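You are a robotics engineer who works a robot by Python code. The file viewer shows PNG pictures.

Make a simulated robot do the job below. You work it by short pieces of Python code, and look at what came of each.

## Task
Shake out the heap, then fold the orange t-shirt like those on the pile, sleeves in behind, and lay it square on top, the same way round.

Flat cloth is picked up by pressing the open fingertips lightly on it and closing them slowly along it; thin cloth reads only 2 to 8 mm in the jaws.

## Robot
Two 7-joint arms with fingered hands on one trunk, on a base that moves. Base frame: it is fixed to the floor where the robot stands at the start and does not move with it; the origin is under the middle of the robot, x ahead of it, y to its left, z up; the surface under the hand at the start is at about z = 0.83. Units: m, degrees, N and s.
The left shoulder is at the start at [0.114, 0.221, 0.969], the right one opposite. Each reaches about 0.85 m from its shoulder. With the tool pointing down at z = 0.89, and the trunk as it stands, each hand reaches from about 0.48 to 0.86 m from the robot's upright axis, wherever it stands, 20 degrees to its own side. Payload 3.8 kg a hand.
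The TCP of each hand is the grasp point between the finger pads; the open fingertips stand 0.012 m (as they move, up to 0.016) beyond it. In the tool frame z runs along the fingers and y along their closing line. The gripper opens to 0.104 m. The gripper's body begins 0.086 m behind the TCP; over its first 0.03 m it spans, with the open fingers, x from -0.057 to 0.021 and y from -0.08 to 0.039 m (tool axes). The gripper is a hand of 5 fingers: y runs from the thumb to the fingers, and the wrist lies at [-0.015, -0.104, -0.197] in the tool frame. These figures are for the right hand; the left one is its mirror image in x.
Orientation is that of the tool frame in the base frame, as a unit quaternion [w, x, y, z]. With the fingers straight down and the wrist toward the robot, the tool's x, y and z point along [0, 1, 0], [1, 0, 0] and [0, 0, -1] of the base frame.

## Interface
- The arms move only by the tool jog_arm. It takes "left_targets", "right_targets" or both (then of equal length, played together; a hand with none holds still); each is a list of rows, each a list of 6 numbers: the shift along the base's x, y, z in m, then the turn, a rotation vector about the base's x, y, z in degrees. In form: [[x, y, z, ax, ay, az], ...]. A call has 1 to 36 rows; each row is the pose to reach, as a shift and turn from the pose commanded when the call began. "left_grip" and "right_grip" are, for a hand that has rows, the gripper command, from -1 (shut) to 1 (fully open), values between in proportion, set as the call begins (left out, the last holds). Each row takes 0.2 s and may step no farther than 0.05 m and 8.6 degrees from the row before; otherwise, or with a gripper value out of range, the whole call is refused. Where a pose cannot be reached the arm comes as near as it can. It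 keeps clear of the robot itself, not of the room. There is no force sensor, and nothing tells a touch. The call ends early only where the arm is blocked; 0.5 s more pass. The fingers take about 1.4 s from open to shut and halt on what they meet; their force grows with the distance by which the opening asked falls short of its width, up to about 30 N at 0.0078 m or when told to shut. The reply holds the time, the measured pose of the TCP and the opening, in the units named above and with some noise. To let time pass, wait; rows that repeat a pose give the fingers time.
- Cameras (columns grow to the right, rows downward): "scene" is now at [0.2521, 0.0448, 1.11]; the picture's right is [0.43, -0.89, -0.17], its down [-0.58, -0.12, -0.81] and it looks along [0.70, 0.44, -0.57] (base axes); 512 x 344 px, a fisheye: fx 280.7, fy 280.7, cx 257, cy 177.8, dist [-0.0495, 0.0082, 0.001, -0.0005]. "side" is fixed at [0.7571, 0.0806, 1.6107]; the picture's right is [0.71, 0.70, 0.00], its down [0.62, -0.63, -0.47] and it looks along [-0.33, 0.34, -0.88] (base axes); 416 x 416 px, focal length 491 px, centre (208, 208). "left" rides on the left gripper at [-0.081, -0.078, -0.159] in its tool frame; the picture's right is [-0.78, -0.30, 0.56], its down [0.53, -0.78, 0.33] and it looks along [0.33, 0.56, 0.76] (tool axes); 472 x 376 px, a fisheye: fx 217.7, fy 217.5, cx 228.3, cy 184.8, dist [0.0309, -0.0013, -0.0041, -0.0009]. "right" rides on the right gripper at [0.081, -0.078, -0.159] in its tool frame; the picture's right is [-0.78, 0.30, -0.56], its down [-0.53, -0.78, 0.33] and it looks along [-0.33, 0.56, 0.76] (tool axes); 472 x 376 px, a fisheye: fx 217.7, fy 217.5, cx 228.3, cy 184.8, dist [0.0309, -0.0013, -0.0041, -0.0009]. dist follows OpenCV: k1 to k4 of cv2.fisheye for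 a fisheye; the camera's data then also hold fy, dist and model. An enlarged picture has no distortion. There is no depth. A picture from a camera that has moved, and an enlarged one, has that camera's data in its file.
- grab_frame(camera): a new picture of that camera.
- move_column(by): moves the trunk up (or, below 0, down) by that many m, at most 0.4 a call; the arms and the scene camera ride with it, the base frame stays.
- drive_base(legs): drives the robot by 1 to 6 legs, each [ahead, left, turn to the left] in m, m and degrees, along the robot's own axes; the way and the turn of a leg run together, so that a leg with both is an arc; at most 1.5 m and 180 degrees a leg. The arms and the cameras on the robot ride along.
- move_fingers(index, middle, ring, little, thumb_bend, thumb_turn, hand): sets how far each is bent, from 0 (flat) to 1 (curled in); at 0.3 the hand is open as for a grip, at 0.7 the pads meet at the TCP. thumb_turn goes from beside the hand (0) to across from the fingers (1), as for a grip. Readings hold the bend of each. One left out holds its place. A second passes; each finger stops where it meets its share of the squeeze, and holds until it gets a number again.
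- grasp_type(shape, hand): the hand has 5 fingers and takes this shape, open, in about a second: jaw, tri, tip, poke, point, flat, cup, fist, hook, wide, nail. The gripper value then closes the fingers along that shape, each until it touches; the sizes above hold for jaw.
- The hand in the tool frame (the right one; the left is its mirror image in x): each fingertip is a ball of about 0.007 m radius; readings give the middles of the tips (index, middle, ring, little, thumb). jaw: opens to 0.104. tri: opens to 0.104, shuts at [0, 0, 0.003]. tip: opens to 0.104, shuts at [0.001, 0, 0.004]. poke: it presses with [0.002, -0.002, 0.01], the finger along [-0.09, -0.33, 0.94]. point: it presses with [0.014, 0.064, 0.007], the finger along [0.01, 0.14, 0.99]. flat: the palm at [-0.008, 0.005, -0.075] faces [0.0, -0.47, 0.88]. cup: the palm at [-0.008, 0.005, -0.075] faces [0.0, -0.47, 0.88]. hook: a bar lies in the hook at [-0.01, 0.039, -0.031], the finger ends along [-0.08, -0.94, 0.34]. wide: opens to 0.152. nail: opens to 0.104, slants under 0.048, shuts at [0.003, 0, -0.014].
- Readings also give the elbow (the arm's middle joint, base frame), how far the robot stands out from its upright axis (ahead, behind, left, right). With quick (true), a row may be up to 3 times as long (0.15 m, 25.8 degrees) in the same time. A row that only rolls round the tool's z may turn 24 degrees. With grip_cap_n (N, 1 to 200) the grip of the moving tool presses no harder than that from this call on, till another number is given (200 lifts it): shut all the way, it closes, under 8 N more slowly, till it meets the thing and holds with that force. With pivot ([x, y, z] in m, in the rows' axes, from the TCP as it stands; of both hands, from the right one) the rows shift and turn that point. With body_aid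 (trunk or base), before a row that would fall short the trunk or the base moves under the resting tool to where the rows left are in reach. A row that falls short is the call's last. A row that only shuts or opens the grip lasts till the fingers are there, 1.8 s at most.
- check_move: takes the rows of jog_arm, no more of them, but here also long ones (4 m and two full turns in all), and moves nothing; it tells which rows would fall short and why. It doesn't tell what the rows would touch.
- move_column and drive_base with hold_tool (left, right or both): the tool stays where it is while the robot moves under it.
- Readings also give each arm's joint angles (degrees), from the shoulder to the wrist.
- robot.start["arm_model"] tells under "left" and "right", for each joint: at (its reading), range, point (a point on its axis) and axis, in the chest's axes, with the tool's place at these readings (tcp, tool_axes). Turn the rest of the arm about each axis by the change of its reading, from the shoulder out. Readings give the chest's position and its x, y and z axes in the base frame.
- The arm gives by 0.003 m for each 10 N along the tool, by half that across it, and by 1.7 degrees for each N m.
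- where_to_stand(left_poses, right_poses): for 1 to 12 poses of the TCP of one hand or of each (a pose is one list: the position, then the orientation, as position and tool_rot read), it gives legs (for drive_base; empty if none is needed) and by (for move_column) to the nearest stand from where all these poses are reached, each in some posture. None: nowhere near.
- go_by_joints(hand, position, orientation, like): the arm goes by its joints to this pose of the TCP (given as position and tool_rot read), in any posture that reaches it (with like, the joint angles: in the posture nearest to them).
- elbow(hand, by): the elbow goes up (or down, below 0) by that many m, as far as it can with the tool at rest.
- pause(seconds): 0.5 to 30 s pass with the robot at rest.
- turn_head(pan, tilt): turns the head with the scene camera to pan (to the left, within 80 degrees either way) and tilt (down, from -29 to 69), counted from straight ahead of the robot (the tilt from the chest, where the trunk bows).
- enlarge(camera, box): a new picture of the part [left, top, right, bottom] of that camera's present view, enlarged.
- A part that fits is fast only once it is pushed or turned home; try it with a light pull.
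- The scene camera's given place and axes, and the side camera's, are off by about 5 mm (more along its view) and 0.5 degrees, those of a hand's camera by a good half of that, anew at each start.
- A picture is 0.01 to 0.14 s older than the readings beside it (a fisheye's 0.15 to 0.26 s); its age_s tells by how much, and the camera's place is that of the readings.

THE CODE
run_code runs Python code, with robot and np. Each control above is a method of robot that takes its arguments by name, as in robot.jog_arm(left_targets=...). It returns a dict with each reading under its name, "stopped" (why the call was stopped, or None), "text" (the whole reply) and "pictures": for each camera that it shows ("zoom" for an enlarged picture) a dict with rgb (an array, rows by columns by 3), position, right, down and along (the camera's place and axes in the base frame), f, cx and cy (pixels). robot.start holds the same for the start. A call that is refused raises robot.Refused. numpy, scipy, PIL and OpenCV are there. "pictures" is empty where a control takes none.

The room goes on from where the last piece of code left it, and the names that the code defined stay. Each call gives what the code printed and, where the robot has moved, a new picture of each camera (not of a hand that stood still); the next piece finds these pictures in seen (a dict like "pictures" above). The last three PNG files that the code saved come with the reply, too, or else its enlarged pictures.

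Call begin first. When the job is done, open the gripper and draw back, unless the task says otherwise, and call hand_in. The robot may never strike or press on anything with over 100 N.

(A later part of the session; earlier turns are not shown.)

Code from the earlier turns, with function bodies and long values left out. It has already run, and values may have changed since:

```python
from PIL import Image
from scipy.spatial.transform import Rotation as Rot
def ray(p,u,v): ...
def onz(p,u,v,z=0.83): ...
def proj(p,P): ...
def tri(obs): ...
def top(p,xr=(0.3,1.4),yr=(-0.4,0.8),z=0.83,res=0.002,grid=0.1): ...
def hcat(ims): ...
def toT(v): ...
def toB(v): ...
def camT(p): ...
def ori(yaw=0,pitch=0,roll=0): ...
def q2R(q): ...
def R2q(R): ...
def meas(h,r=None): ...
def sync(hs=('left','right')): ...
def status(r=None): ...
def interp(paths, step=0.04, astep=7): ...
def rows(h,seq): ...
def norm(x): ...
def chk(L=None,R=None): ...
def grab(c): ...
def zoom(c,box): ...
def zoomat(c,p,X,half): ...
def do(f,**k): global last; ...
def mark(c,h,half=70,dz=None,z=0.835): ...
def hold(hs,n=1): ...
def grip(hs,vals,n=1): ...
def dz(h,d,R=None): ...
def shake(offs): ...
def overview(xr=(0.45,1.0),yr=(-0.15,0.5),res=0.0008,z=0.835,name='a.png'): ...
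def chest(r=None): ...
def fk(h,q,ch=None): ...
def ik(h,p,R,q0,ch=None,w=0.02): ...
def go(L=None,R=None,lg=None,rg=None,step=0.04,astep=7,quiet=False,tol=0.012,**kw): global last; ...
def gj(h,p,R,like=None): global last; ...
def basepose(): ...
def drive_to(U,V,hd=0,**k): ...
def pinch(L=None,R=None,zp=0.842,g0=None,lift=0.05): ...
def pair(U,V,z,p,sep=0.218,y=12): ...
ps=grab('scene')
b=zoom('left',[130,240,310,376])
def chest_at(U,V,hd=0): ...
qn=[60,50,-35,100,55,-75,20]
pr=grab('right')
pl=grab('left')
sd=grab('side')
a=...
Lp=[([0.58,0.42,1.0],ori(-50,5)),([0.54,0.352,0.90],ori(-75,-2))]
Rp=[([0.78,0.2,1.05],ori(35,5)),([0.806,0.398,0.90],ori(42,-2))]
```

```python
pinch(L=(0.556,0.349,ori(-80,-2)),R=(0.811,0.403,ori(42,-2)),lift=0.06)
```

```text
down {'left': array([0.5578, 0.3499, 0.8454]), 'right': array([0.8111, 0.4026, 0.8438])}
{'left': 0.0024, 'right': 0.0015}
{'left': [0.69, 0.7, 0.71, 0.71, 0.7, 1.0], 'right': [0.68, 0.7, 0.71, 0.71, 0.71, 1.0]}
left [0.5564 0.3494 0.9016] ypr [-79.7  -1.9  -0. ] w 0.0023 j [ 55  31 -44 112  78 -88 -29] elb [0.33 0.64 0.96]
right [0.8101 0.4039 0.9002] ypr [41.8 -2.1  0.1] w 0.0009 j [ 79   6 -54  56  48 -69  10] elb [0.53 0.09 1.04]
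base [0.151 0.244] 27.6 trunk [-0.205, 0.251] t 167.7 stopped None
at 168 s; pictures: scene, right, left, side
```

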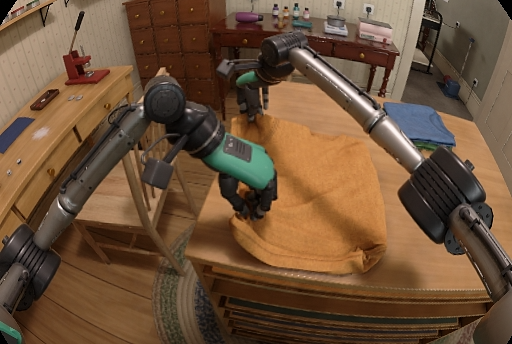

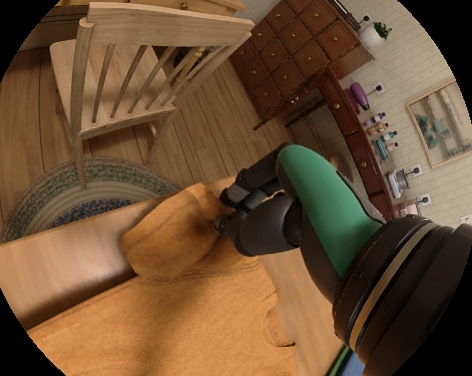

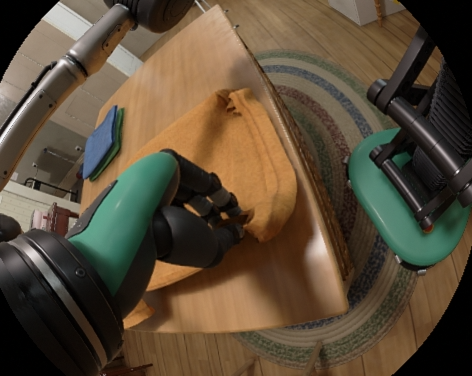

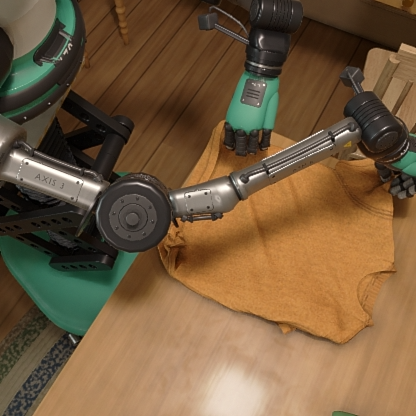

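```python
Lp=[([0.565,0.33,1.05],ori(-75,10)),([0.57,0.33,1.27],ori(-65,25))]; Rp=[([0.815,0.34,1.09],ori(45,10)),([0.82,0.33,1.32],ori(50,25))]
c=chk(L=Lp,R=Rp)
go(L=Lp,R=Rp,step=0.03)
do('turn_head',pan=0,tilt=20)
```

```text
every row is in reach
left fingertips at the last pose, as now bent (base frame): [[0.461, 0.46, 1.27], [0.473, 0.474, 1.27], [0.483, 0.487, 1.271], [0.491, 0.5, 1.283], [0.457, 0.474, 1.267]]
right fingertips at the last pose, as now bent (base frame): [[0.697, 0.552, 1.319], [0.712, 0.542, 1.319], [0.725, 0.531, 1.319], [0.737, 0.521, 1.331], [0.698, 0.54, 1.317]]
left [0.5696 0.3308 1.2716] ypr [-64.8  24.9  -0. ] w 0.0018 j [ 91  19 -24  99  92 -92  -1] elb [0.42 0.61 1.11]
right [0.8183 0.3307 1.3184] ypr [50.  24.7 -0.2] w 0.0004 j [112  11 -35  49  63 -79  -6] elb [0.53 0.06 1.21]
base [0.151 0.244] 27.6 trunk [-0.205, 0.251] t 175.0 stopped None
left [0.57   0.3308 1.2709] ypr [-64.8  24.9  -0. ] w 0.0018 j [ 91  19 -23  99  92 -92  -1] elb [0.42 0.61 1.11]
right [0.8196 0.3314 1.3189] ypr [50.  24.8 -0.2] w 0.0004 j [112  11 -35  50  63 -79  -6] elb [0.53 0.06 1.21]
base [0.151 0.244] 27.6 trunk [-0.205, 0.251] t 176.2 stopped None
at 176 s; pictures: scene, right, left, side
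```

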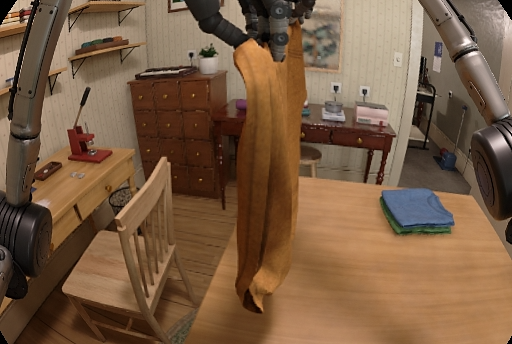

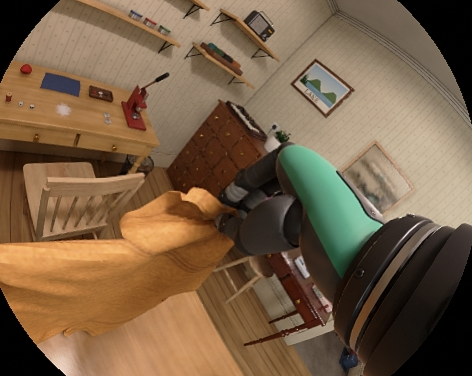

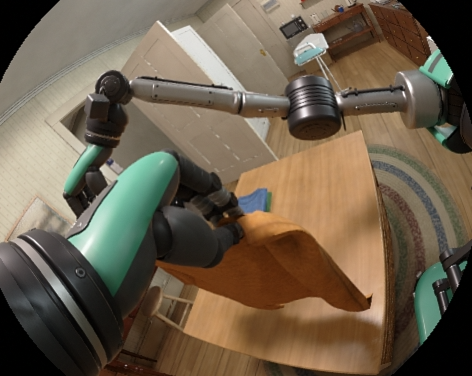

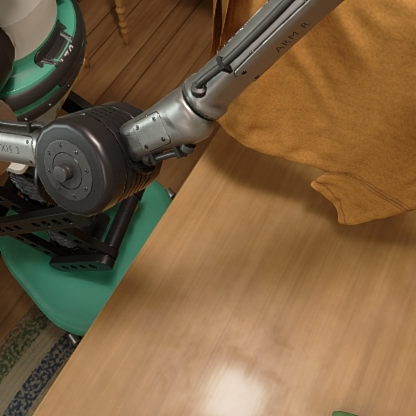

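```python
sync()
Lp=[([0.565,0.42,1.26],ori(-65,25)),([0.565,0.39,1.17],ori(-65,20)),([0.565,0.31,1.09],ori(-65,15)),([0.565,0.21,0.99],ori(-65,10)),([0.56,0.12,0.905],ori(-65,5)),([0.555,0.075,0.862],ori(-65,0))]
Rp=[([0.815,0.42,1.31],ori(50,25)),([0.815,0.39,1.22],ori(50,20)),([0.815,0.29,1.13],ori(50,15)),([0.81,0.18,1.02],ori(50,10)),([0.805,0.08,0.925],ori(50,5)),([0.795,0.02,0.872],ori(50,0))]
c=chk(L=Lp,R=Rp)
if 'every row' in c['text']:
    go(L=Lp,R=Rp,step=0.025)
    do('turn_head',pan=-12,tilt=38)
```

```text
every row is in reach
left fingertips at the last pose, as now bent (base frame): [[0.515, 0.209, 0.857], [0.527, 0.222, 0.857], [0.537, 0.237, 0.86], [0.549, 0.246, 0.873], [0.512, 0.224, 0.86]]
right fingertips at the last pose, as now bent (base frame): [[0.756, 0.245, 0.867], [0.772, 0.235, 0.869], [0.785, 0.224, 0.871], [0.799, 0.219, 0.884], [0.759, 0.234, 0.872]]
left [0.5557 0.0738 0.8618] ypr [-65.1   0.6  -0.1] w 0.0018 j [ 68  -4 -74  91  52 -69   9] elb [0.42 0.48 0.98]
right [0.796  0.0203 0.8713] ypr [50.1 -0.1  0.1] w 0.0003 j [ 51  57 -29  83  81 -70 -30] elb [ 0.43 -0.16  1.01]
base [0.151 0.244] 27.6 trunk [-0.205, 0.251] t 184.0 stopped None
left [0.5559 0.0738 0.8616] ypr [-65.1   0.6  -0.1] w 0.0018 j [ 68  -4 -74  92  52 -69   9] elb [0.41 0.48 0.98]
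right [0.7939 0.0203 0.8721] ypr [50.1 -0.1  0.1] w 0.0003 j [ 50  57 -29  83  81 -70 -30] elb [ 0.43 -0.16  1.01]
base [0.151 0.244] 27.6 trunk [-0.205, 0.251] t 185.2 stopped None
at 185 s; pictures: scene, right, left, side
```

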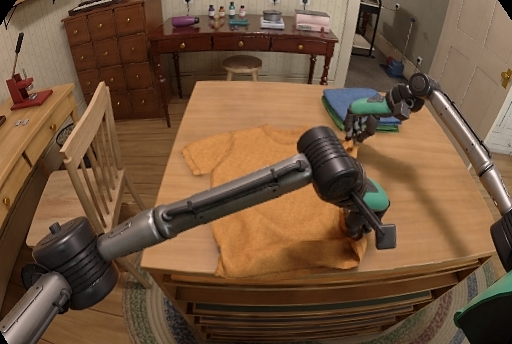

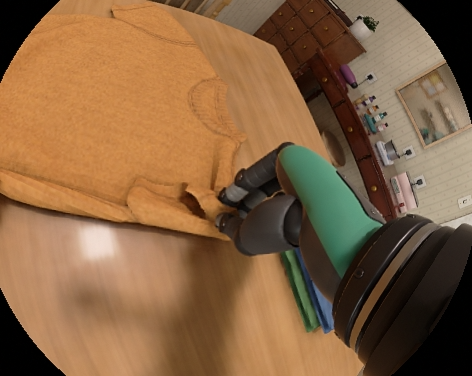

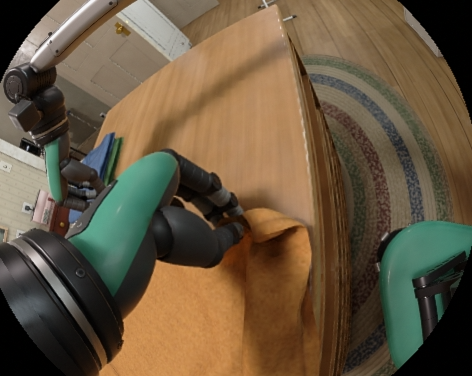

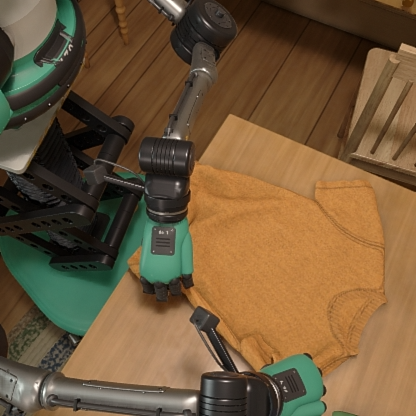

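```python
go(L=dz('left',[0,-0.008,-0.006]),R=dz('right',[-0.005,-0.008,-0.01]),quiet=True)
grip(['left','right'],[-0.1],2)
go(L=[dz('left',[0,0,0.08]),([0.58,0.45,1.08],ori(-30,10))],R=[dz('right',[0,0,0.09]),([0.72,-0.08,1.08],ori(30,10))],step=0.035)
zs=overview(xr=(0.45,1.0),yr=(-0.1,0.55))
zd=grab('side'); top(zd,(0.45,1.0),(-0.1,0.55),0.835,0.0008,0.05).save('b.png')
a=zoomat('side',zd,[0.86,0.19,0.835],45); ps=grab('scene'); b=zoomat('scene',ps,[0.86,0.19,0.835],35); hcat([Image.fromarray(x['rgb']) for x in(a,b)]).save('c.png')
```

```text
{'left': 0.0477, 'right': 0.0484}
left [0.5788 0.4512 1.0801] ypr [-30.1   9.9   0. ] w 0.0476 j [ 91  63 -56 125  86 -70  21] elb [0.26 0.75 1.12]
right [ 0.7208 -0.0806  1.0791] ypr [29.8 10.2 -0.1] w 0.0484 j [ 44 106 -23 103 116 -52 -14] elb [ 0.29 -0.24  1.2 ]
base [0.151 0.244] 27.6 trunk [-0.205, 0.251] t 190.9 stopped None
at 191 s; pictures: scene, right, left, side, a.png, b.png, c.png
```

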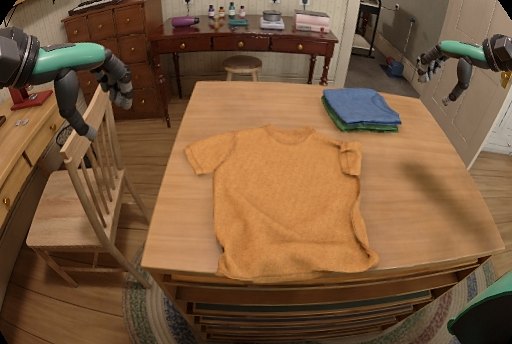

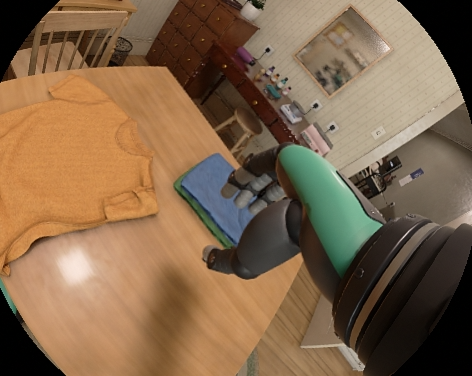

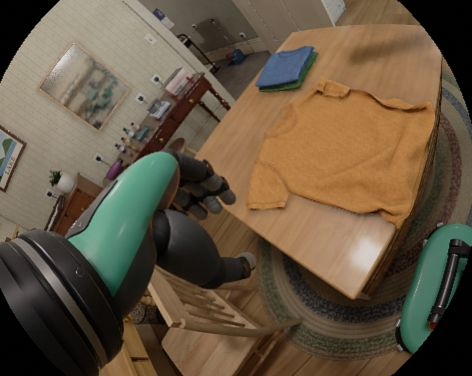

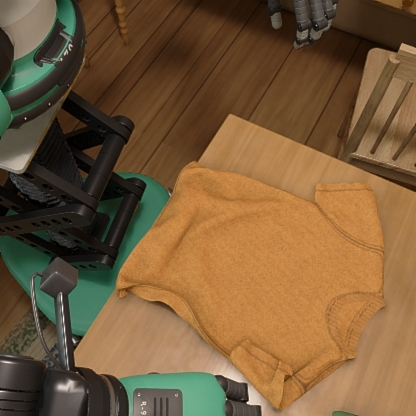

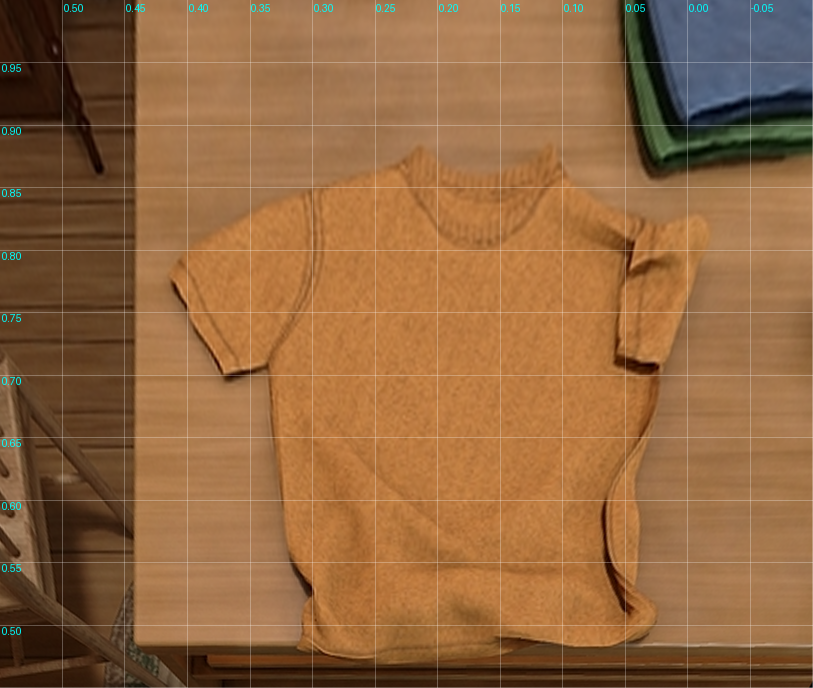

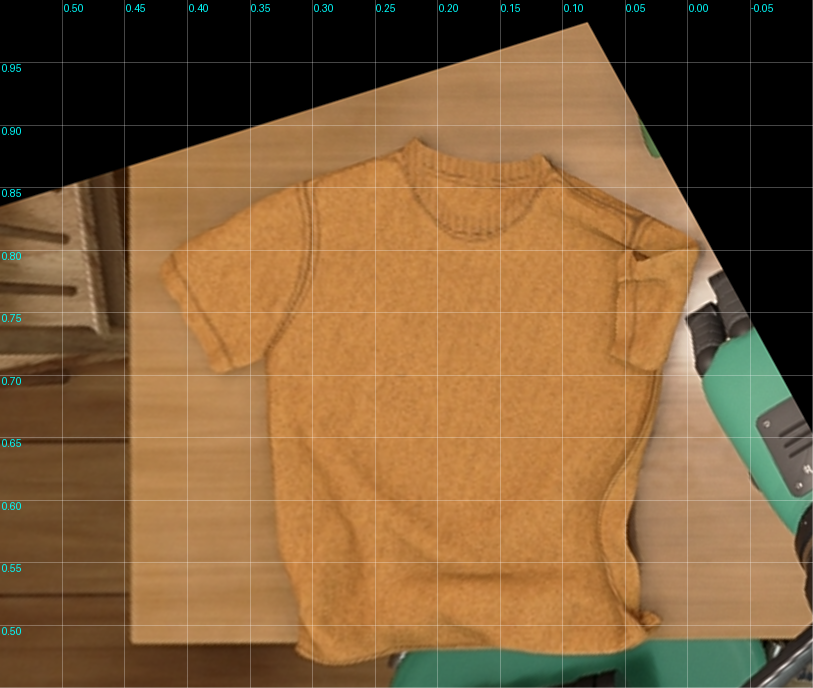

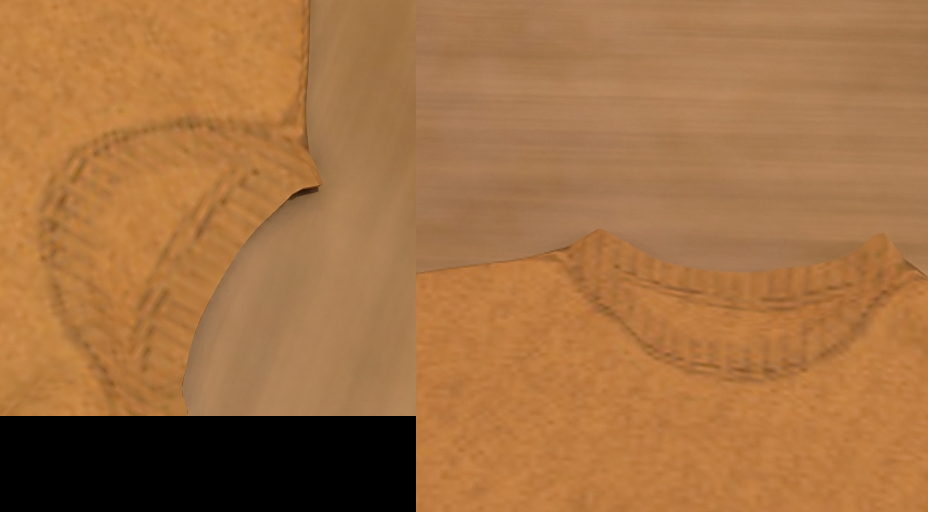

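```python
gj('right',[0.72,-0.05,1.08],ori(20,10),[70,55,-30,100,65,-80,15])
drive_to(0.19,0.0,0)
Rp=[([0.85,-0.2,1.05],ori(20,10)),([0.97,-0.20,0.95],ori(15,10))]
c=chk(R=Rp)
if 'every row' in c['text']:
    go(R=Rp)
pr=grab('right'); a=zoomat('right',pr,[1.0,-0.13,0.86],60); 
ps=grab('scene'); b=zoomat('scene',ps,[1.0,-0.13,0.86],30); hcat([Image.fromarray(x['rgb']) for x in(a,b)]).save('b.png')
```

```text
left [0.5785 0.4508 1.0804] ypr [-30.1   9.8   0.1] w 0.0476 j [ 92  63 -57 125  86 -69  21] elb [0.26 0.74 1.12]
right [ 0.7201 -0.0497  1.0802] ypr [20.   9.9  0.1] w 0.0484 j [ 60  97 -31 111  93 -61  12] elb [ 0.31 -0.24  1.16]
base [0.151 0.244] 27.6 trunk [-0.205, 0.251] t 192.2 stopped None
left [0.6254 0.1181 1.0798] ypr [-41.7   9.9   0.2] w 0.0476 j [ 92  63 -57 125  86 -69  21] elb [0.37 0.47 1.12]
right [ 0.6639 -0.402   1.0779] ypr [ 8.4  9.9 -0. ] w 0.0484 j [ 60  97 -31 111  93 -61  12] elb [ 0.23 -0.51  1.15]
base [0.164 0.002] 16.0 trunk [-0.205, 0.252] t 194.7 stopped None
every row is in reach
right fingertips at the last pose, as now bent (base frame): [[1.011, 0.092, 0.953], [1.018, 0.077, 0.954], [1.026, 0.063, 0.956], [1.034, 0.051, 0.97], [0.96, 0.055, 0.943]]
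left [0.6262 0.1189 1.0801] ypr [-41.8   9.9   0. ] w 0.0476 j [ 92  63 -57 125  86 -69  21] elb [0.37 0.47 1.12]
right [ 0.969  -0.1959  0.9522] ypr [15.2  9.5 -0. ] w 0.0484 j [ 92  11 -45  20  56 -52 -14] elb [ 0.51 -0.25  1.11]
base [0.164 0.002] 16.0 trunk [-0.205, 0.252] t 197.4 stopped None
at 197 s; pictures: scene, right, left, side, b.png
```

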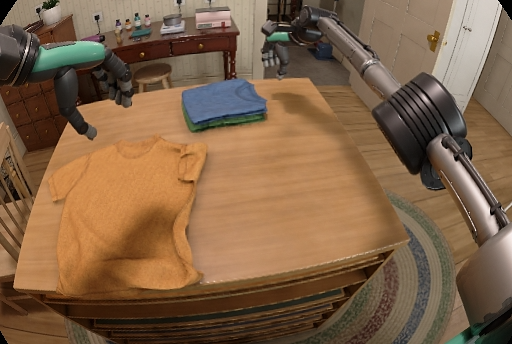

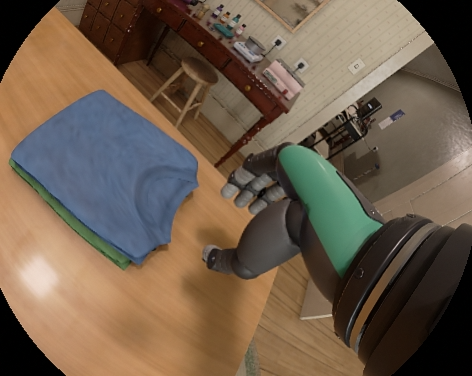

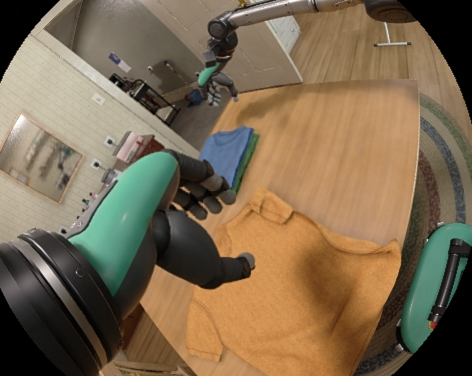

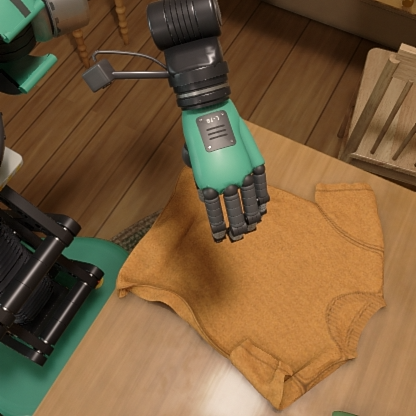

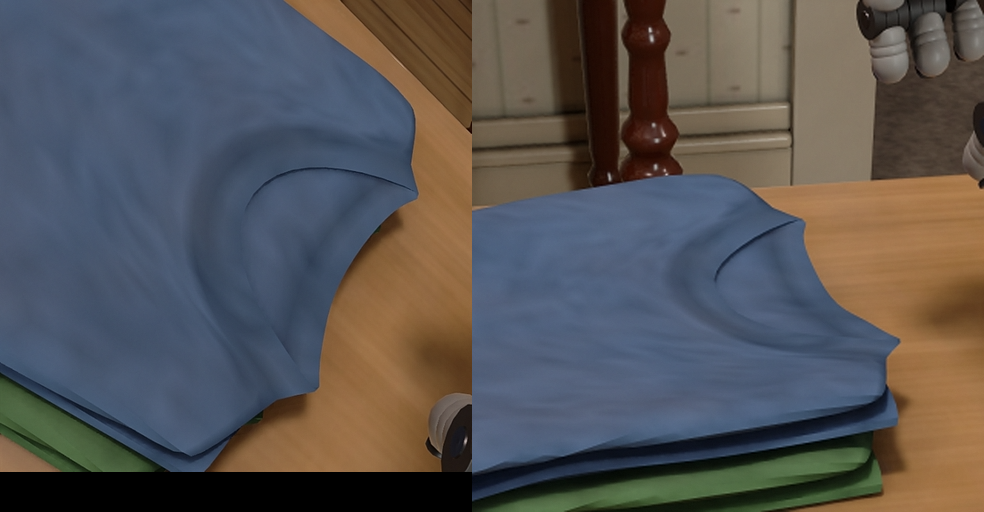

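```python
prb=a  # close view of the pile
go(R=[([0.9,-0.22,1.03],ori(15,10)),([0.70,-0.2,1.08],ori(15,10))],L=[([0.65,0.2,1.08],ori(-25,10)),([0.65,0.2,1.08],ori(-20,10))],quiet=True)
drive_to(0.17,0.19,0)
gj('left',[0.70,0.38,1.05],ori(-20,5),[60,50,-25,110,60,-85,20])
do('turn_head',pan=0,tilt=42)
go(L=([0.838,0.275,0.89],ori(-18,-2)),R=([0.822,0.072,0.89],ori(18,-2)),lg=-0.6,rg=-0.6)
hcat([mark('left','left',60),mark('right','right',60)]).save('a.png')
```

```text
left [0.6575 0.3891 1.0806] ypr [-20.3  10.1  -0.2] w 0.0476 j [ 91  71 -56 126  77 -73  34] elb [0.34 0.68 1.13]
right [ 0.7026 -0.0085  1.0871] ypr [14.8 10.  -0.1] w 0.0484 j [ 74  57 -36 117  64 -86  32] elb [ 0.4  -0.26  1.08]
base [0.169 0.19 ] 15.6 trunk [-0.206, 0.25] t 202.4 stopped None
left [0.6998 0.3809 1.0501] ypr [-20.1   5.1  -0. ] w 0.0476 j [ 76  57 -44 115  68 -83  29] elb [0.39 0.65 1.08]
right [ 0.7041 -0.0114  1.0849] ypr [14.8 10.   0. ] w 0.0484 j [ 74  57 -36 117  64 -86  32] elb [ 0.4  -0.26  1.07]
base [0.169 0.19 ] 15.6 trunk [-0.206, 0.25] t 204.3 stopped None
left [0.6997 0.381  1.0502] ypr [-20.1   5.1  -0. ] w 0.0476 j [ 76  57 -44 115  68 -83  29] elb [0.39 0.65 1.08]
right [ 0.7041 -0.0114  1.085 ] ypr [14.8 10.1 -0.1] w 0.0484 j [ 74  57 -36 117  64 -86  32] elb [ 0.39 -0.27  1.08]
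base [0.169 0.19 ] 15.6 trunk [-0.206, 0.25] t 205.5 stopped None
left [0.8398 0.2742 0.891 ] ypr [-18.   -2.1   0.1] w 0.0196 j [ 77  23 -59  72  50 -70  23] elb [0.49 0.5  1.03]
right [0.8233 0.0718 0.8895] ypr [17.8 -2.   0.3] w 0.0206 j [ 71  30 -53  80  49 -73  21] elb [ 0.47 -0.15  1.02]
base [0.169 0.19 ] 15.6 trunk [-0.206, 0.25] t 208.0 stopped None
at 208 s; pictures: scene, right, left, side, a.png
```

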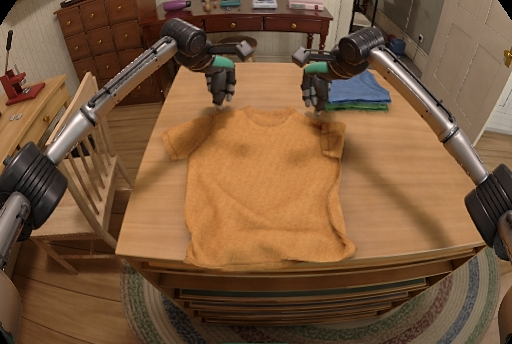

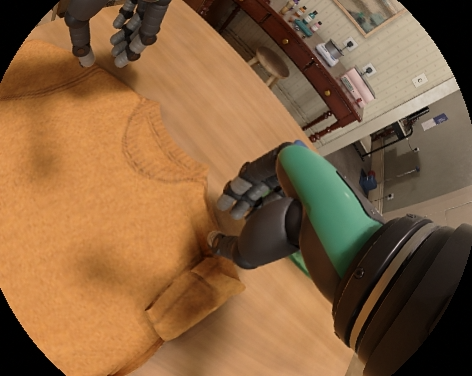

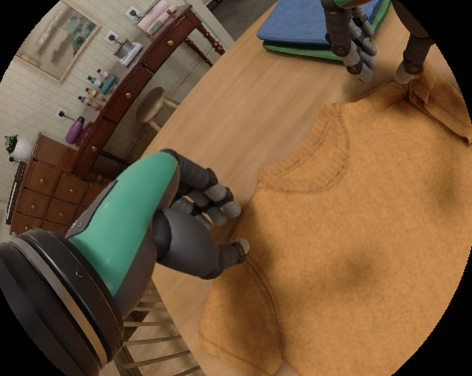

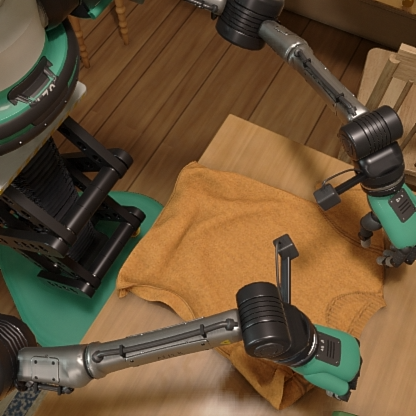

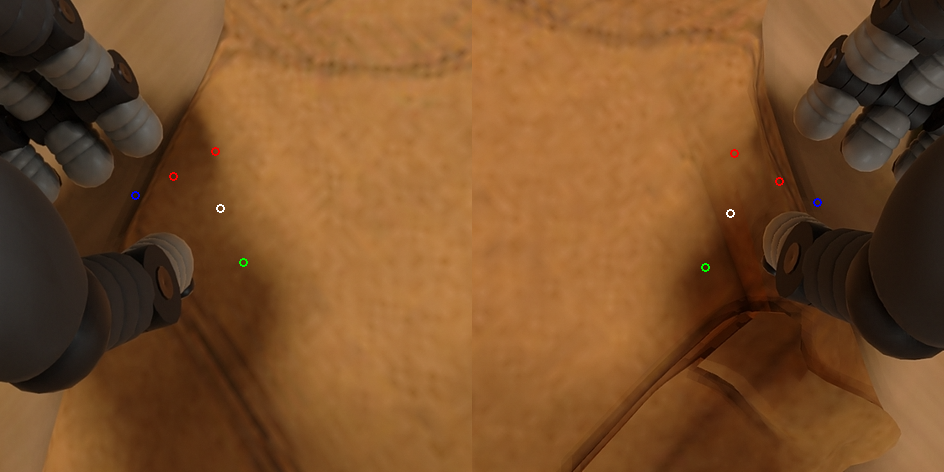

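```python
go(L=([0.832,0.272,0.865],ori(-18,-2)),R=([0.818,0.080,0.865],ori(18,-2)),quiet=True)
go(L=([0.832,0.272,0.844],ori(-18,-2)),R=([0.818,0.080,0.844],ori(18,-2)),step=0.005)
go(L=dz('left',[0.028,0.034,0]),R=dz('right',[0.04,0.028,0]),step=0.006)
go(L=[dz('left',[0,0,0.06]),([0.70,0.50,1.05],ori(-20,5))],R=[dz('right',[0,0,0.07]),([0.70,-0.12,1.05],ori(20,5))],quiet=True)
def look(xr=(0.45,0.95),yr=(-0.1,0.5),res=0.0008,z=0.835):
    global zs,zd
    zs=overview(xr,yr,res,z)
    zd=grab('side'); top(zd,xr,yr,z,res,0.05).save('b.png')
look()
```

```text
left [0.8329 0.2699 0.8446] ypr [-18.   -2.1   0.1] w 0.0199 j [ 72  24 -60  73  47 -66  24] elb [0.48 0.51 1.01]
right [0.817  0.0798 0.8447] ypr [17.8 -1.8  0.2] w 0.0206 j [ 68  30 -56  80  47 -68  23] elb [ 0.46 -0.15  1.  ]
base [0.169 0.19 ] 15.6 trunk [-0.206, 0.25] t 211.0 stopped None
left [0.8592 0.3059 0.8436] ypr [-18.   -2.1  -0. ] w 0.0203 j [ 74  23 -60  64  51 -63  17] elb [0.49 0.51 1.02]
right [0.8571 0.1073 0.8434] ypr [17.8 -2.   0.3] w 0.0215 j [ 73  20 -57  64  47 -65  18] elb [ 0.49 -0.1   1.01]
base [0.169 0.19 ] 15.6 trunk [-0.206, 0.25] t 213.3 stopped None
at 216 s; pictures: scene, right, left, side, a.png, b.png
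```

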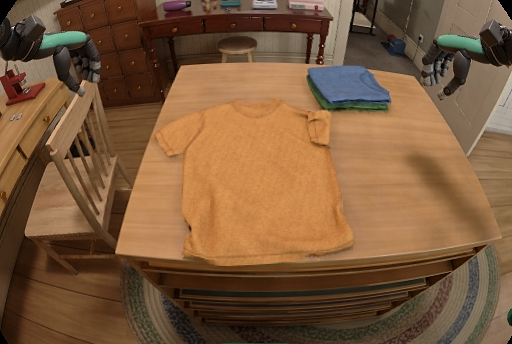

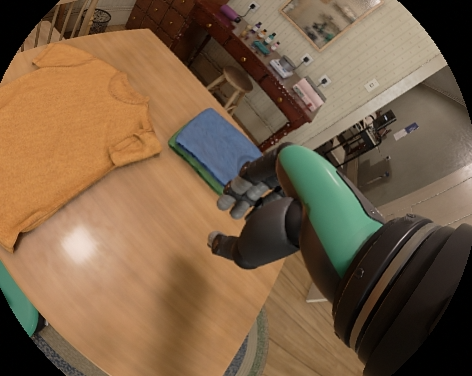

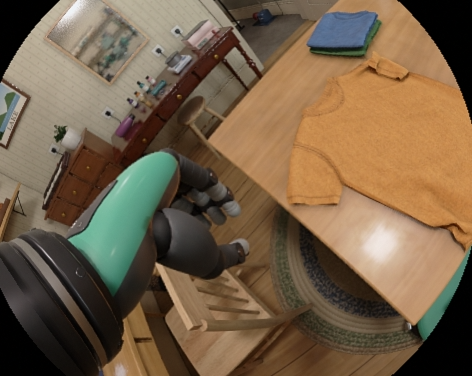

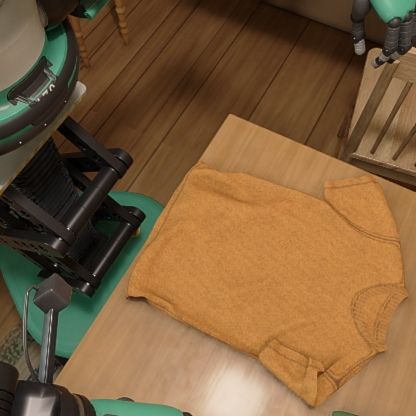

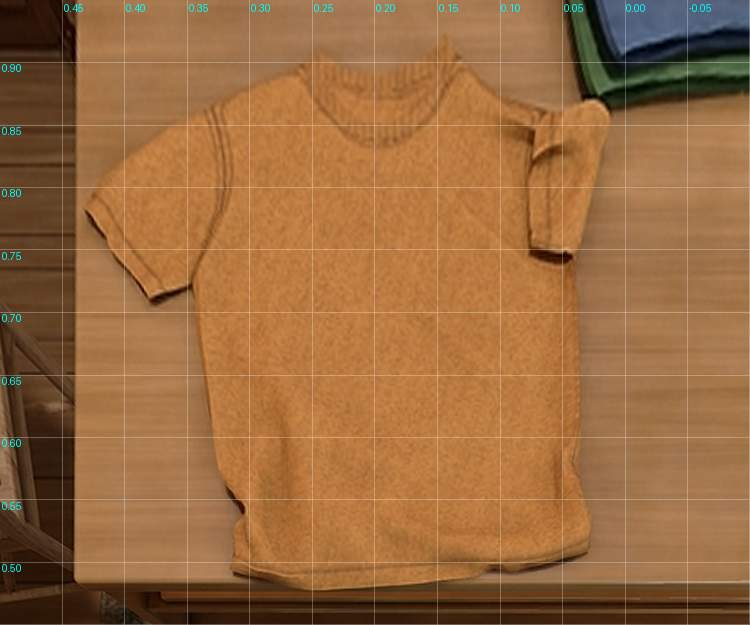

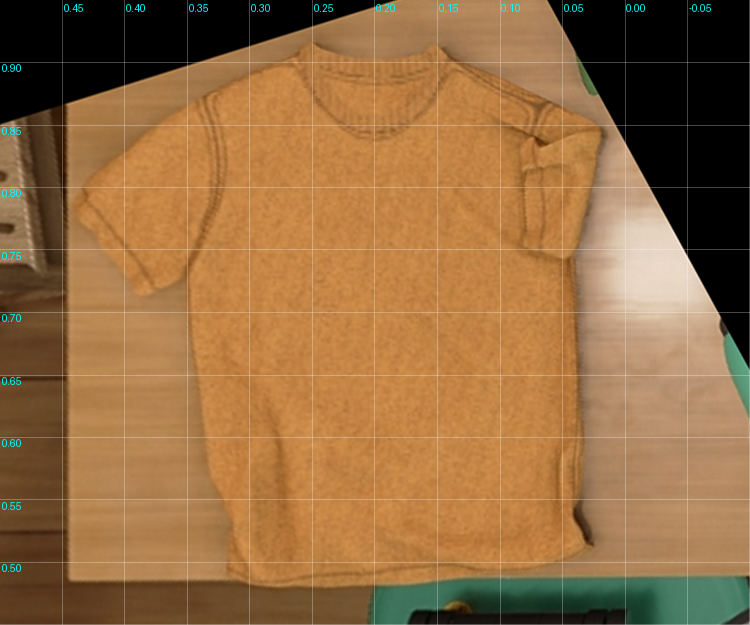

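```python
go(L=([0.62,0.40,0.93],ori(-20,-5)),R=([0.84,-0.04,0.95],ori(15,0)))
pr=grab('right'); a=zoomat('right',pr,[0.8,0.06,0.84],60)
pl=grab('left'); b=zoomat('left',pl,[0.54,0.31,0.84],70)
hcat([Image.fromarray(x['rgb']) for x in(a,b)]).save('a.png')
sd=grab('side'); c=zoomat('side',sd,[0.8,0.06,0.84],50); d=zoomat('side',sd,[0.54,0.3,0.84],50)
ps=grab('scene'); e=zoomat('scene',ps,[0.8,0.06,0.84],30)
hcat([Image.fromarray(x['rgb']) for x in(c,d,e)]).save('b.png')
hcat([top(x,(0.72,0.9),(-0.02,0.14),0.845,0.0004,0.02) for x in (a,c,e)]).save('c.png')
```

```text
left [0.6186 0.3998 0.9305] ypr [-19.9  -5.2  -0.2] w 0.0205 j [ 60  71 -46 130  68 -75  34] elb [0.33 0.68 1.07]
right [ 0.838  -0.0383  0.9518] ypr [14.8 -0.2  0.3] w 0.0215 j [ 74  39 -46  79  57 -75  12] elb [ 0.45 -0.2   1.04]
base [0.169 0.19 ] 15.6 trunk [-0.206, 0.25] t 217.9 stopped None
at 218 s; pictures: scene, right, left, side, a.png, b.png, c.png
```

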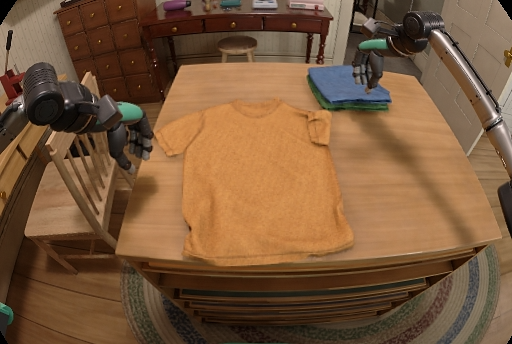

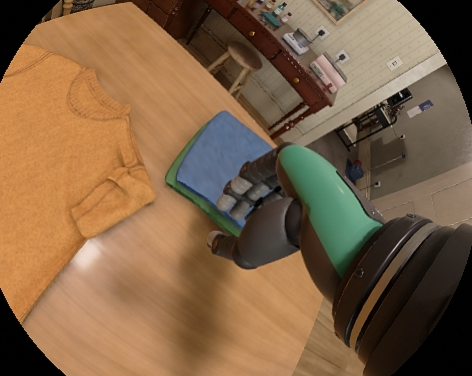

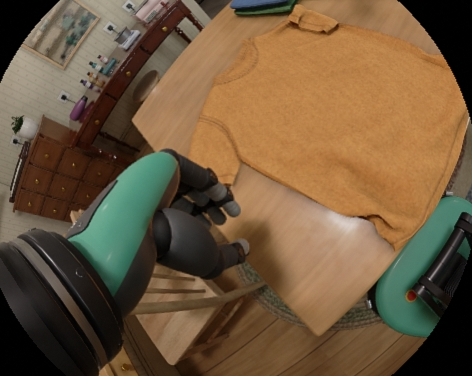

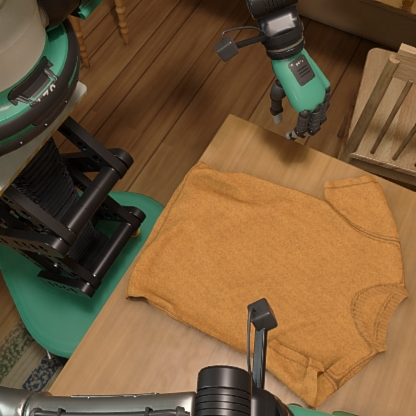

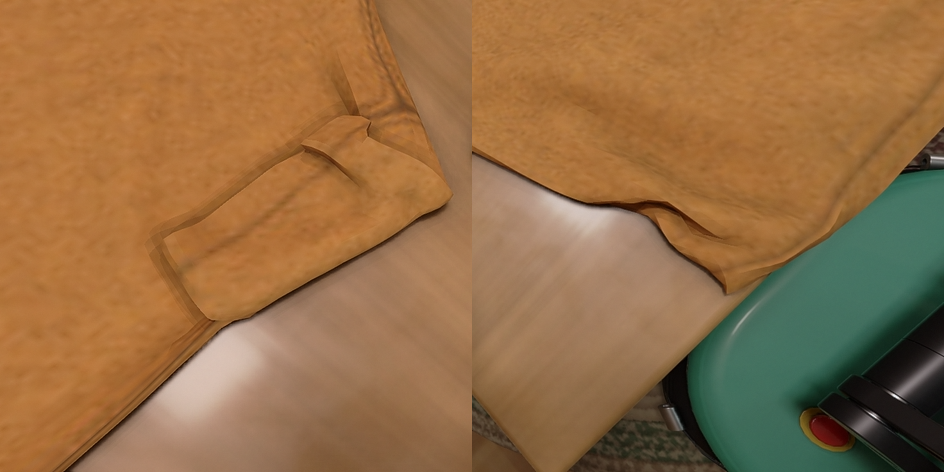

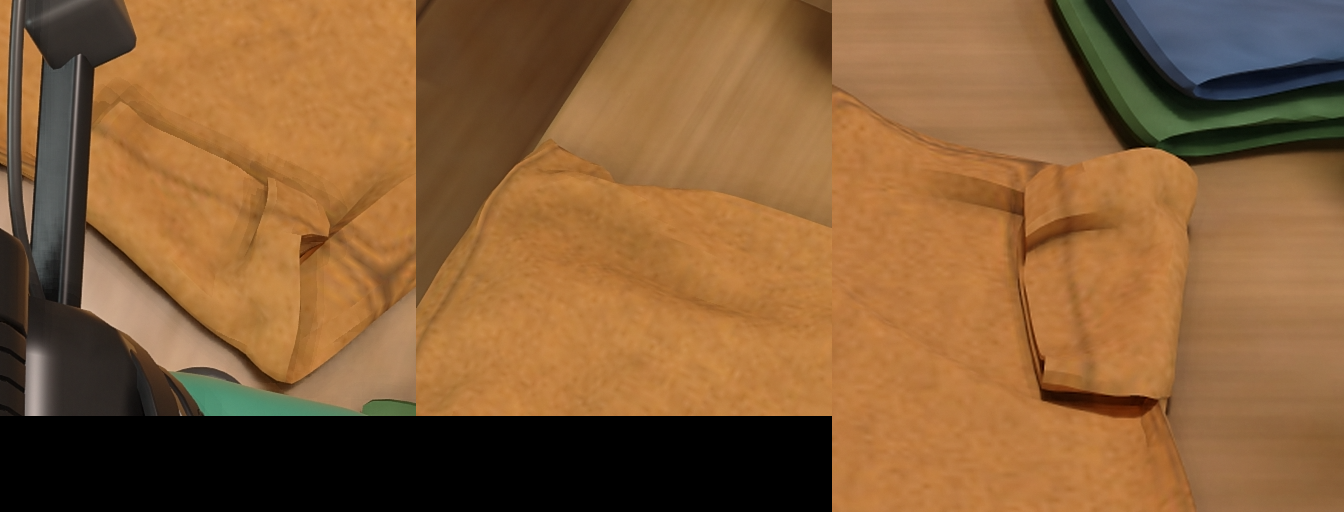

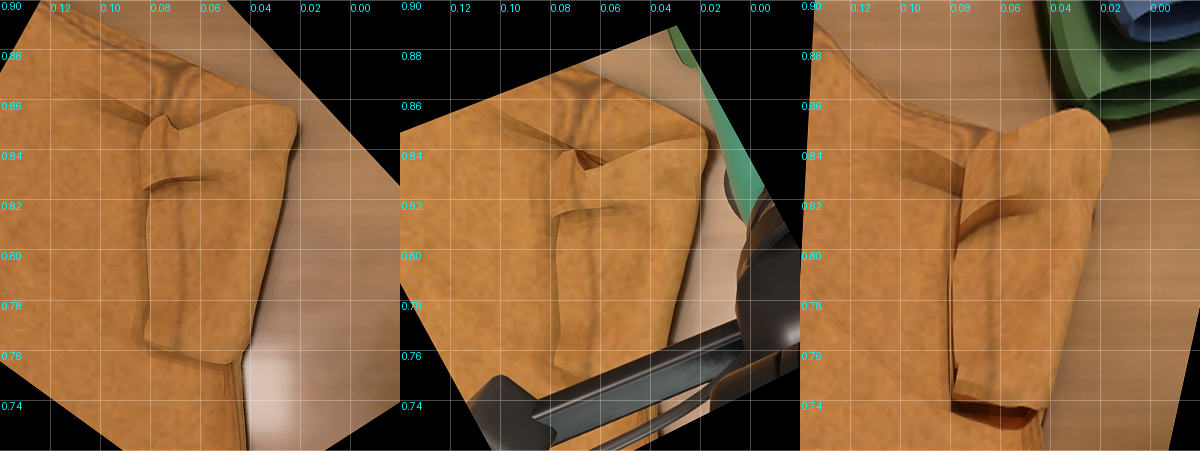

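```python
go(R=([0.72,-0.10,1.05],ori(20,5)),quiet=True)
drive_to(0.11,0.19,0)
Lp=[([0.535,0.305,0.93],ori(-60,-2)),([0.535,0.305,0.89],ori(-80,-2))]
chk(L=Lp)
go(L=Lp,lg=0.1)
hcat([mark('left','left',60)]).save('a.png')
for bU,bV,hd in[(0.15,0.12,-12),(0.14,0.14,-18),(0.15,0.08,-12)]:
  ch=chest_at(bU,bV,hd)
  for h,pts in[('right',[([0.53,0.045,0.845],ori(80)),([0.53,0.16,0.86],ori(80,-25))]),('left',[([0.79,0.075,0.848],ori(-75)),([0.79,0.24,0.865],ori(-75,25))])]:
    o=[]
    for p,R in pts:
        q,e,a=ik(h,np.array(p),R,qn,ch); o.append((round(float(e),3),np.round(q).astype(int).tolist()))
    print(bU,bV,hd,h,o)
```

```text
left [0.5601 0.4008 0.9306] ypr [-19.7  -5.3   0.2] w 0.0205 j [ 61  71 -46 130  67 -76  34] elb [0.27 0.68 1.07]
right [ 0.6605 -0.0984  1.0519] ypr [20.1  4.9  0.3] w 0.0215 j [ 68  65 -32 106  76 -80  12] elb [ 0.3  -0.29  1.07]
base [0.107 0.19 ] 15.8 trunk [-0.206, 0.251] t 221.0 stopped None
every row is in reach
left fingertips at the last pose, as now bent (base frame): [[0.435, 0.42, 0.886], [0.451, 0.426, 0.886], [0.465, 0.433, 0.89], [0.48, 0.437, 0.902], [0.425, 0.454, 0.888]]
left [0.5375 0.3048 0.8913] ypr [-80.   -2.    0.1] w 0.0556 j [ 59  55 -50 118  89 -73 -28] elb [0.32 0.64 1.02]
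right [ 0.6608 -0.0993  1.0523] ypr [20.1  5.   0.4] w 0.0215 j [ 68  65 -32 106  76 -80  12] elb [ 0.3  -0.29  1.07]
base [0.107 0.19 ] 15.8 trunk [-0.206, 0.251] t 223.9 stopped None
0.15 0.12 -12 right [(0.0, [68, 43, -72, 117, 83, -63, -25]), (0.0, [95, 6, -93, 96, 85, -75, -2])]
0.15 0.12 -12 left [(0.0, [75, 28, -62, 67, 84, -64, -35]), (0.0, [44, 42, -18, 75, 100, -70, -65])]
0.14 0.14 -18 right [(0.0, [71, 36, -73, 110, 87, -65, -32]), (0.0, [94, 2, -92, 91, 86, -76, -8])]
0.14 0.14 -18 left [(0.0, [72, 34, -57, 70, 82, -64, -32]), (0.0, [38, 50, -17, 79, 106, -64, -64])]
0.15 0.08 -12 right [(0.0, [70, 36, -74, 115, 79, -62, -20]), (0.0, [94, -1, -92, 90, 85, -76, 0])]
0.15 0.08 -12 left [(0.0, [73, 34, -60, 71, 86, -65, -37]), (0.0, [44, 47, -19, 72, 106, -71, -69])]
at 224 s; pictures: scene, right, left, side, a.png
```

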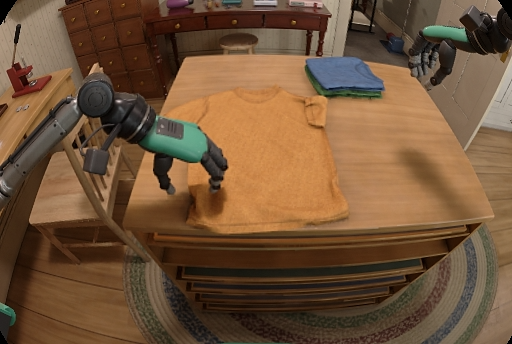

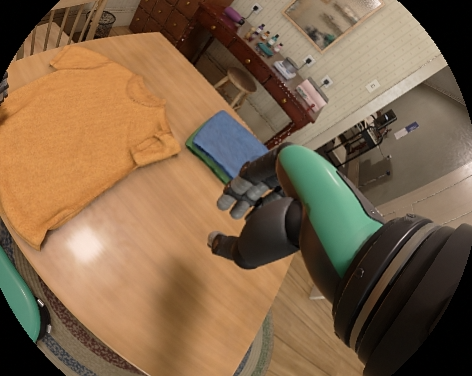

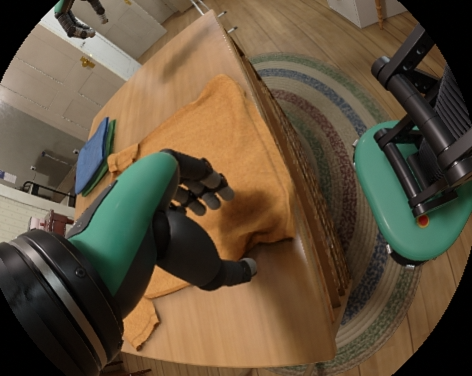

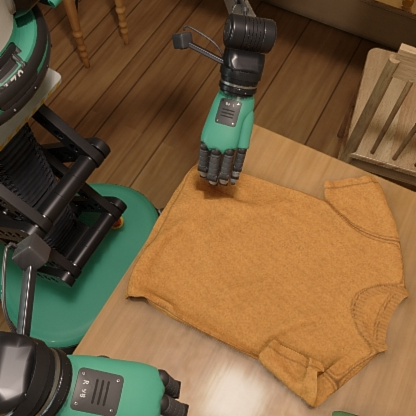

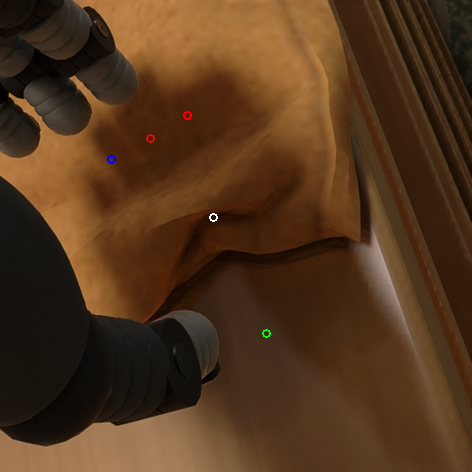

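```python
go(L=[([0.517,0.303,0.87],ori(-80,-2))]*2,lg=-0.75,quiet=True)
go(L=([0.517,0.303,0.844],ori(-80,-2)),step=0.005,quiet=True)
go(L=dz('left',[0.002,0.03,0]),step=0.006)
go(L=[dz('left',[0,0,0.05]),([0.60,0.52,1.05],ori(-30,5))],quiet=True)
look()
```

```text
left [0.5194 0.3323 0.8451] ypr [-79.9  -1.9   0.1] w 0.0119 j [ 52  62 -52 120  89 -66 -34] elb [0.29 0.66 1.02]
right [ 0.6607 -0.0992  1.0524] ypr [20.1  5.   0.4] w 0.0215 j [ 68  65 -32 106  76 -80  12] elb [ 0.3  -0.29  1.07]
base [0.107 0.19 ] 15.8 trunk [-0.206, 0.251] t 227.9 stopped None
at 230 s; pictures: scene, left, side, a.png, b.png
```

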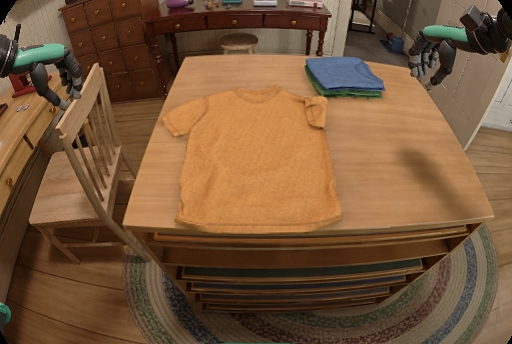

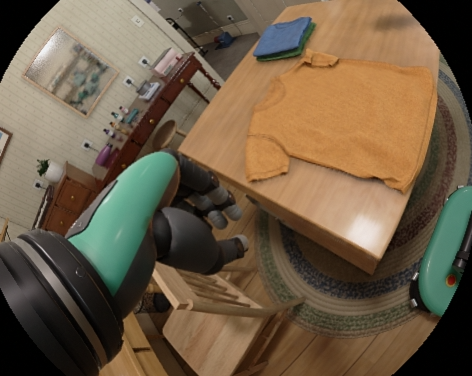

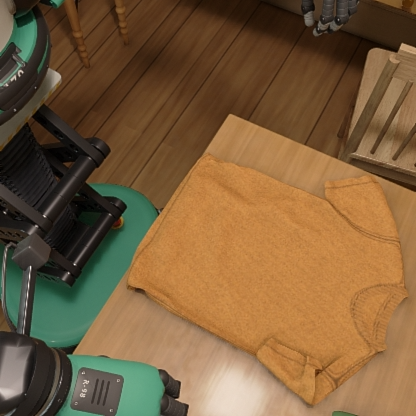

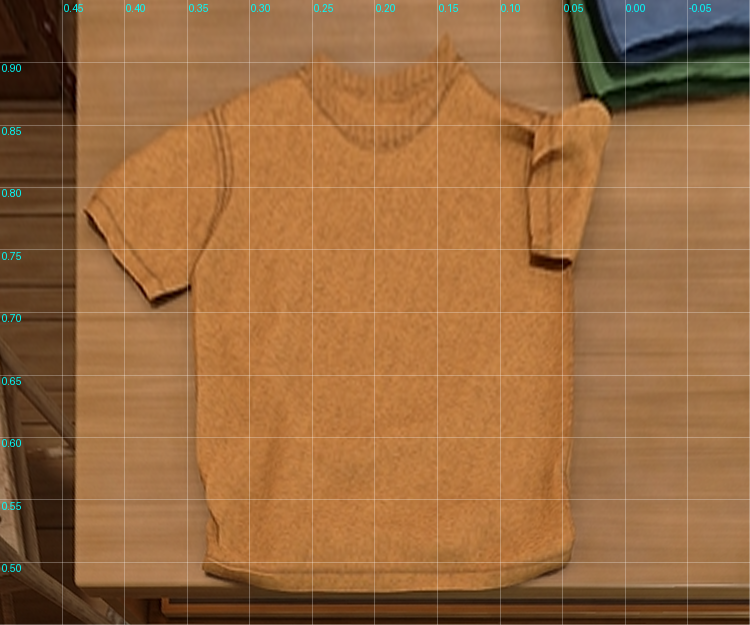

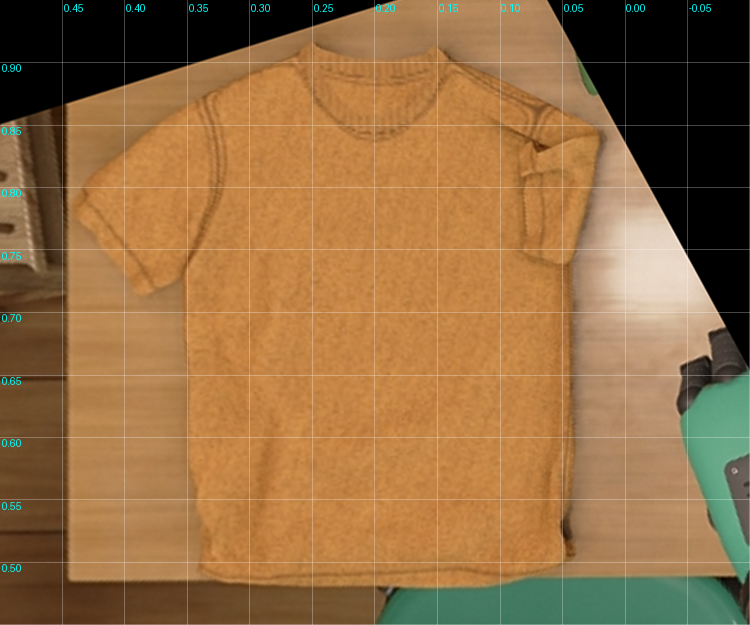

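```python
go(L=([0.62,0.40,1.05],ori(-30,5)),R=([0.62,0.0,1.05],ori(30,5)),quiet=True)
drive_to(0.15,0.12,-12)
Lp=[([0.78,0.2,1.0],ori(-55,5)),([0.79,0.075,0.895],ori(-78,-2))]; Rp=[([0.56,0.0,1.0],ori(55,5)),([0.52,0.055,0.895],ori(85,-2))]
c=chk(L=Lp,R=Rp)
go(L=Lp,R=Rp,lg=-0.2,rg=0.0)
hcat([mark('left','left',55,z=0.843),mark('right','right',55)]).save('a.png')
```

```text
left [0.6888 0.2102 1.0488] ypr [-42.    4.9  -0.1] w 0.0114 j [ 71  62 -38 116  78 -79  16] elb [0.44 0.54 1.08]
right [ 0.6047 -0.1782  1.0486] ypr [18.2  4.9  0. ] w 0.0215 j [ 68  59 -34 117  75 -82  17] elb [ 0.26 -0.38  1.07]
base [0.149 0.117] 4.2 trunk [-0.208, 0.248] t 233.8 stopped None
every row is in reach
left fingertips at the last pose, as now bent (base frame): [[0.738, 0.273, 0.892], [0.753, 0.281, 0.892], [0.768, 0.287, 0.894], [0.784, 0.292, 0.907], [0.731, 0.301, 0.893]]
right fingertips at the last pose, as now bent (base frame): [[0.476, 0.21, 0.891], [0.492, 0.213, 0.891], [0.508, 0.217, 0.894], [0.523, 0.222, 0.907], [0.488, 0.177, 0.893]]
left [0.7874 0.0777 0.897 ] ypr [-78.2  -2.    0.1] w 0.0396 j [ 76  24 -52  64  79 -76 -38] elb [0.52 0.37 1.04]
right [0.5184 0.0555 0.8965] ypr [85.1 -2.  -0. ] w 0.0518 j [ 62  33 -56 117  81 -80 -25] elb [ 0.34 -0.29  0.99]
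base [0.149 0.117] 4.3 trunk [-0.208, 0.248] t 237.1 stopped None
at 237 s; pictures: scene, right, left, side, a.png
```

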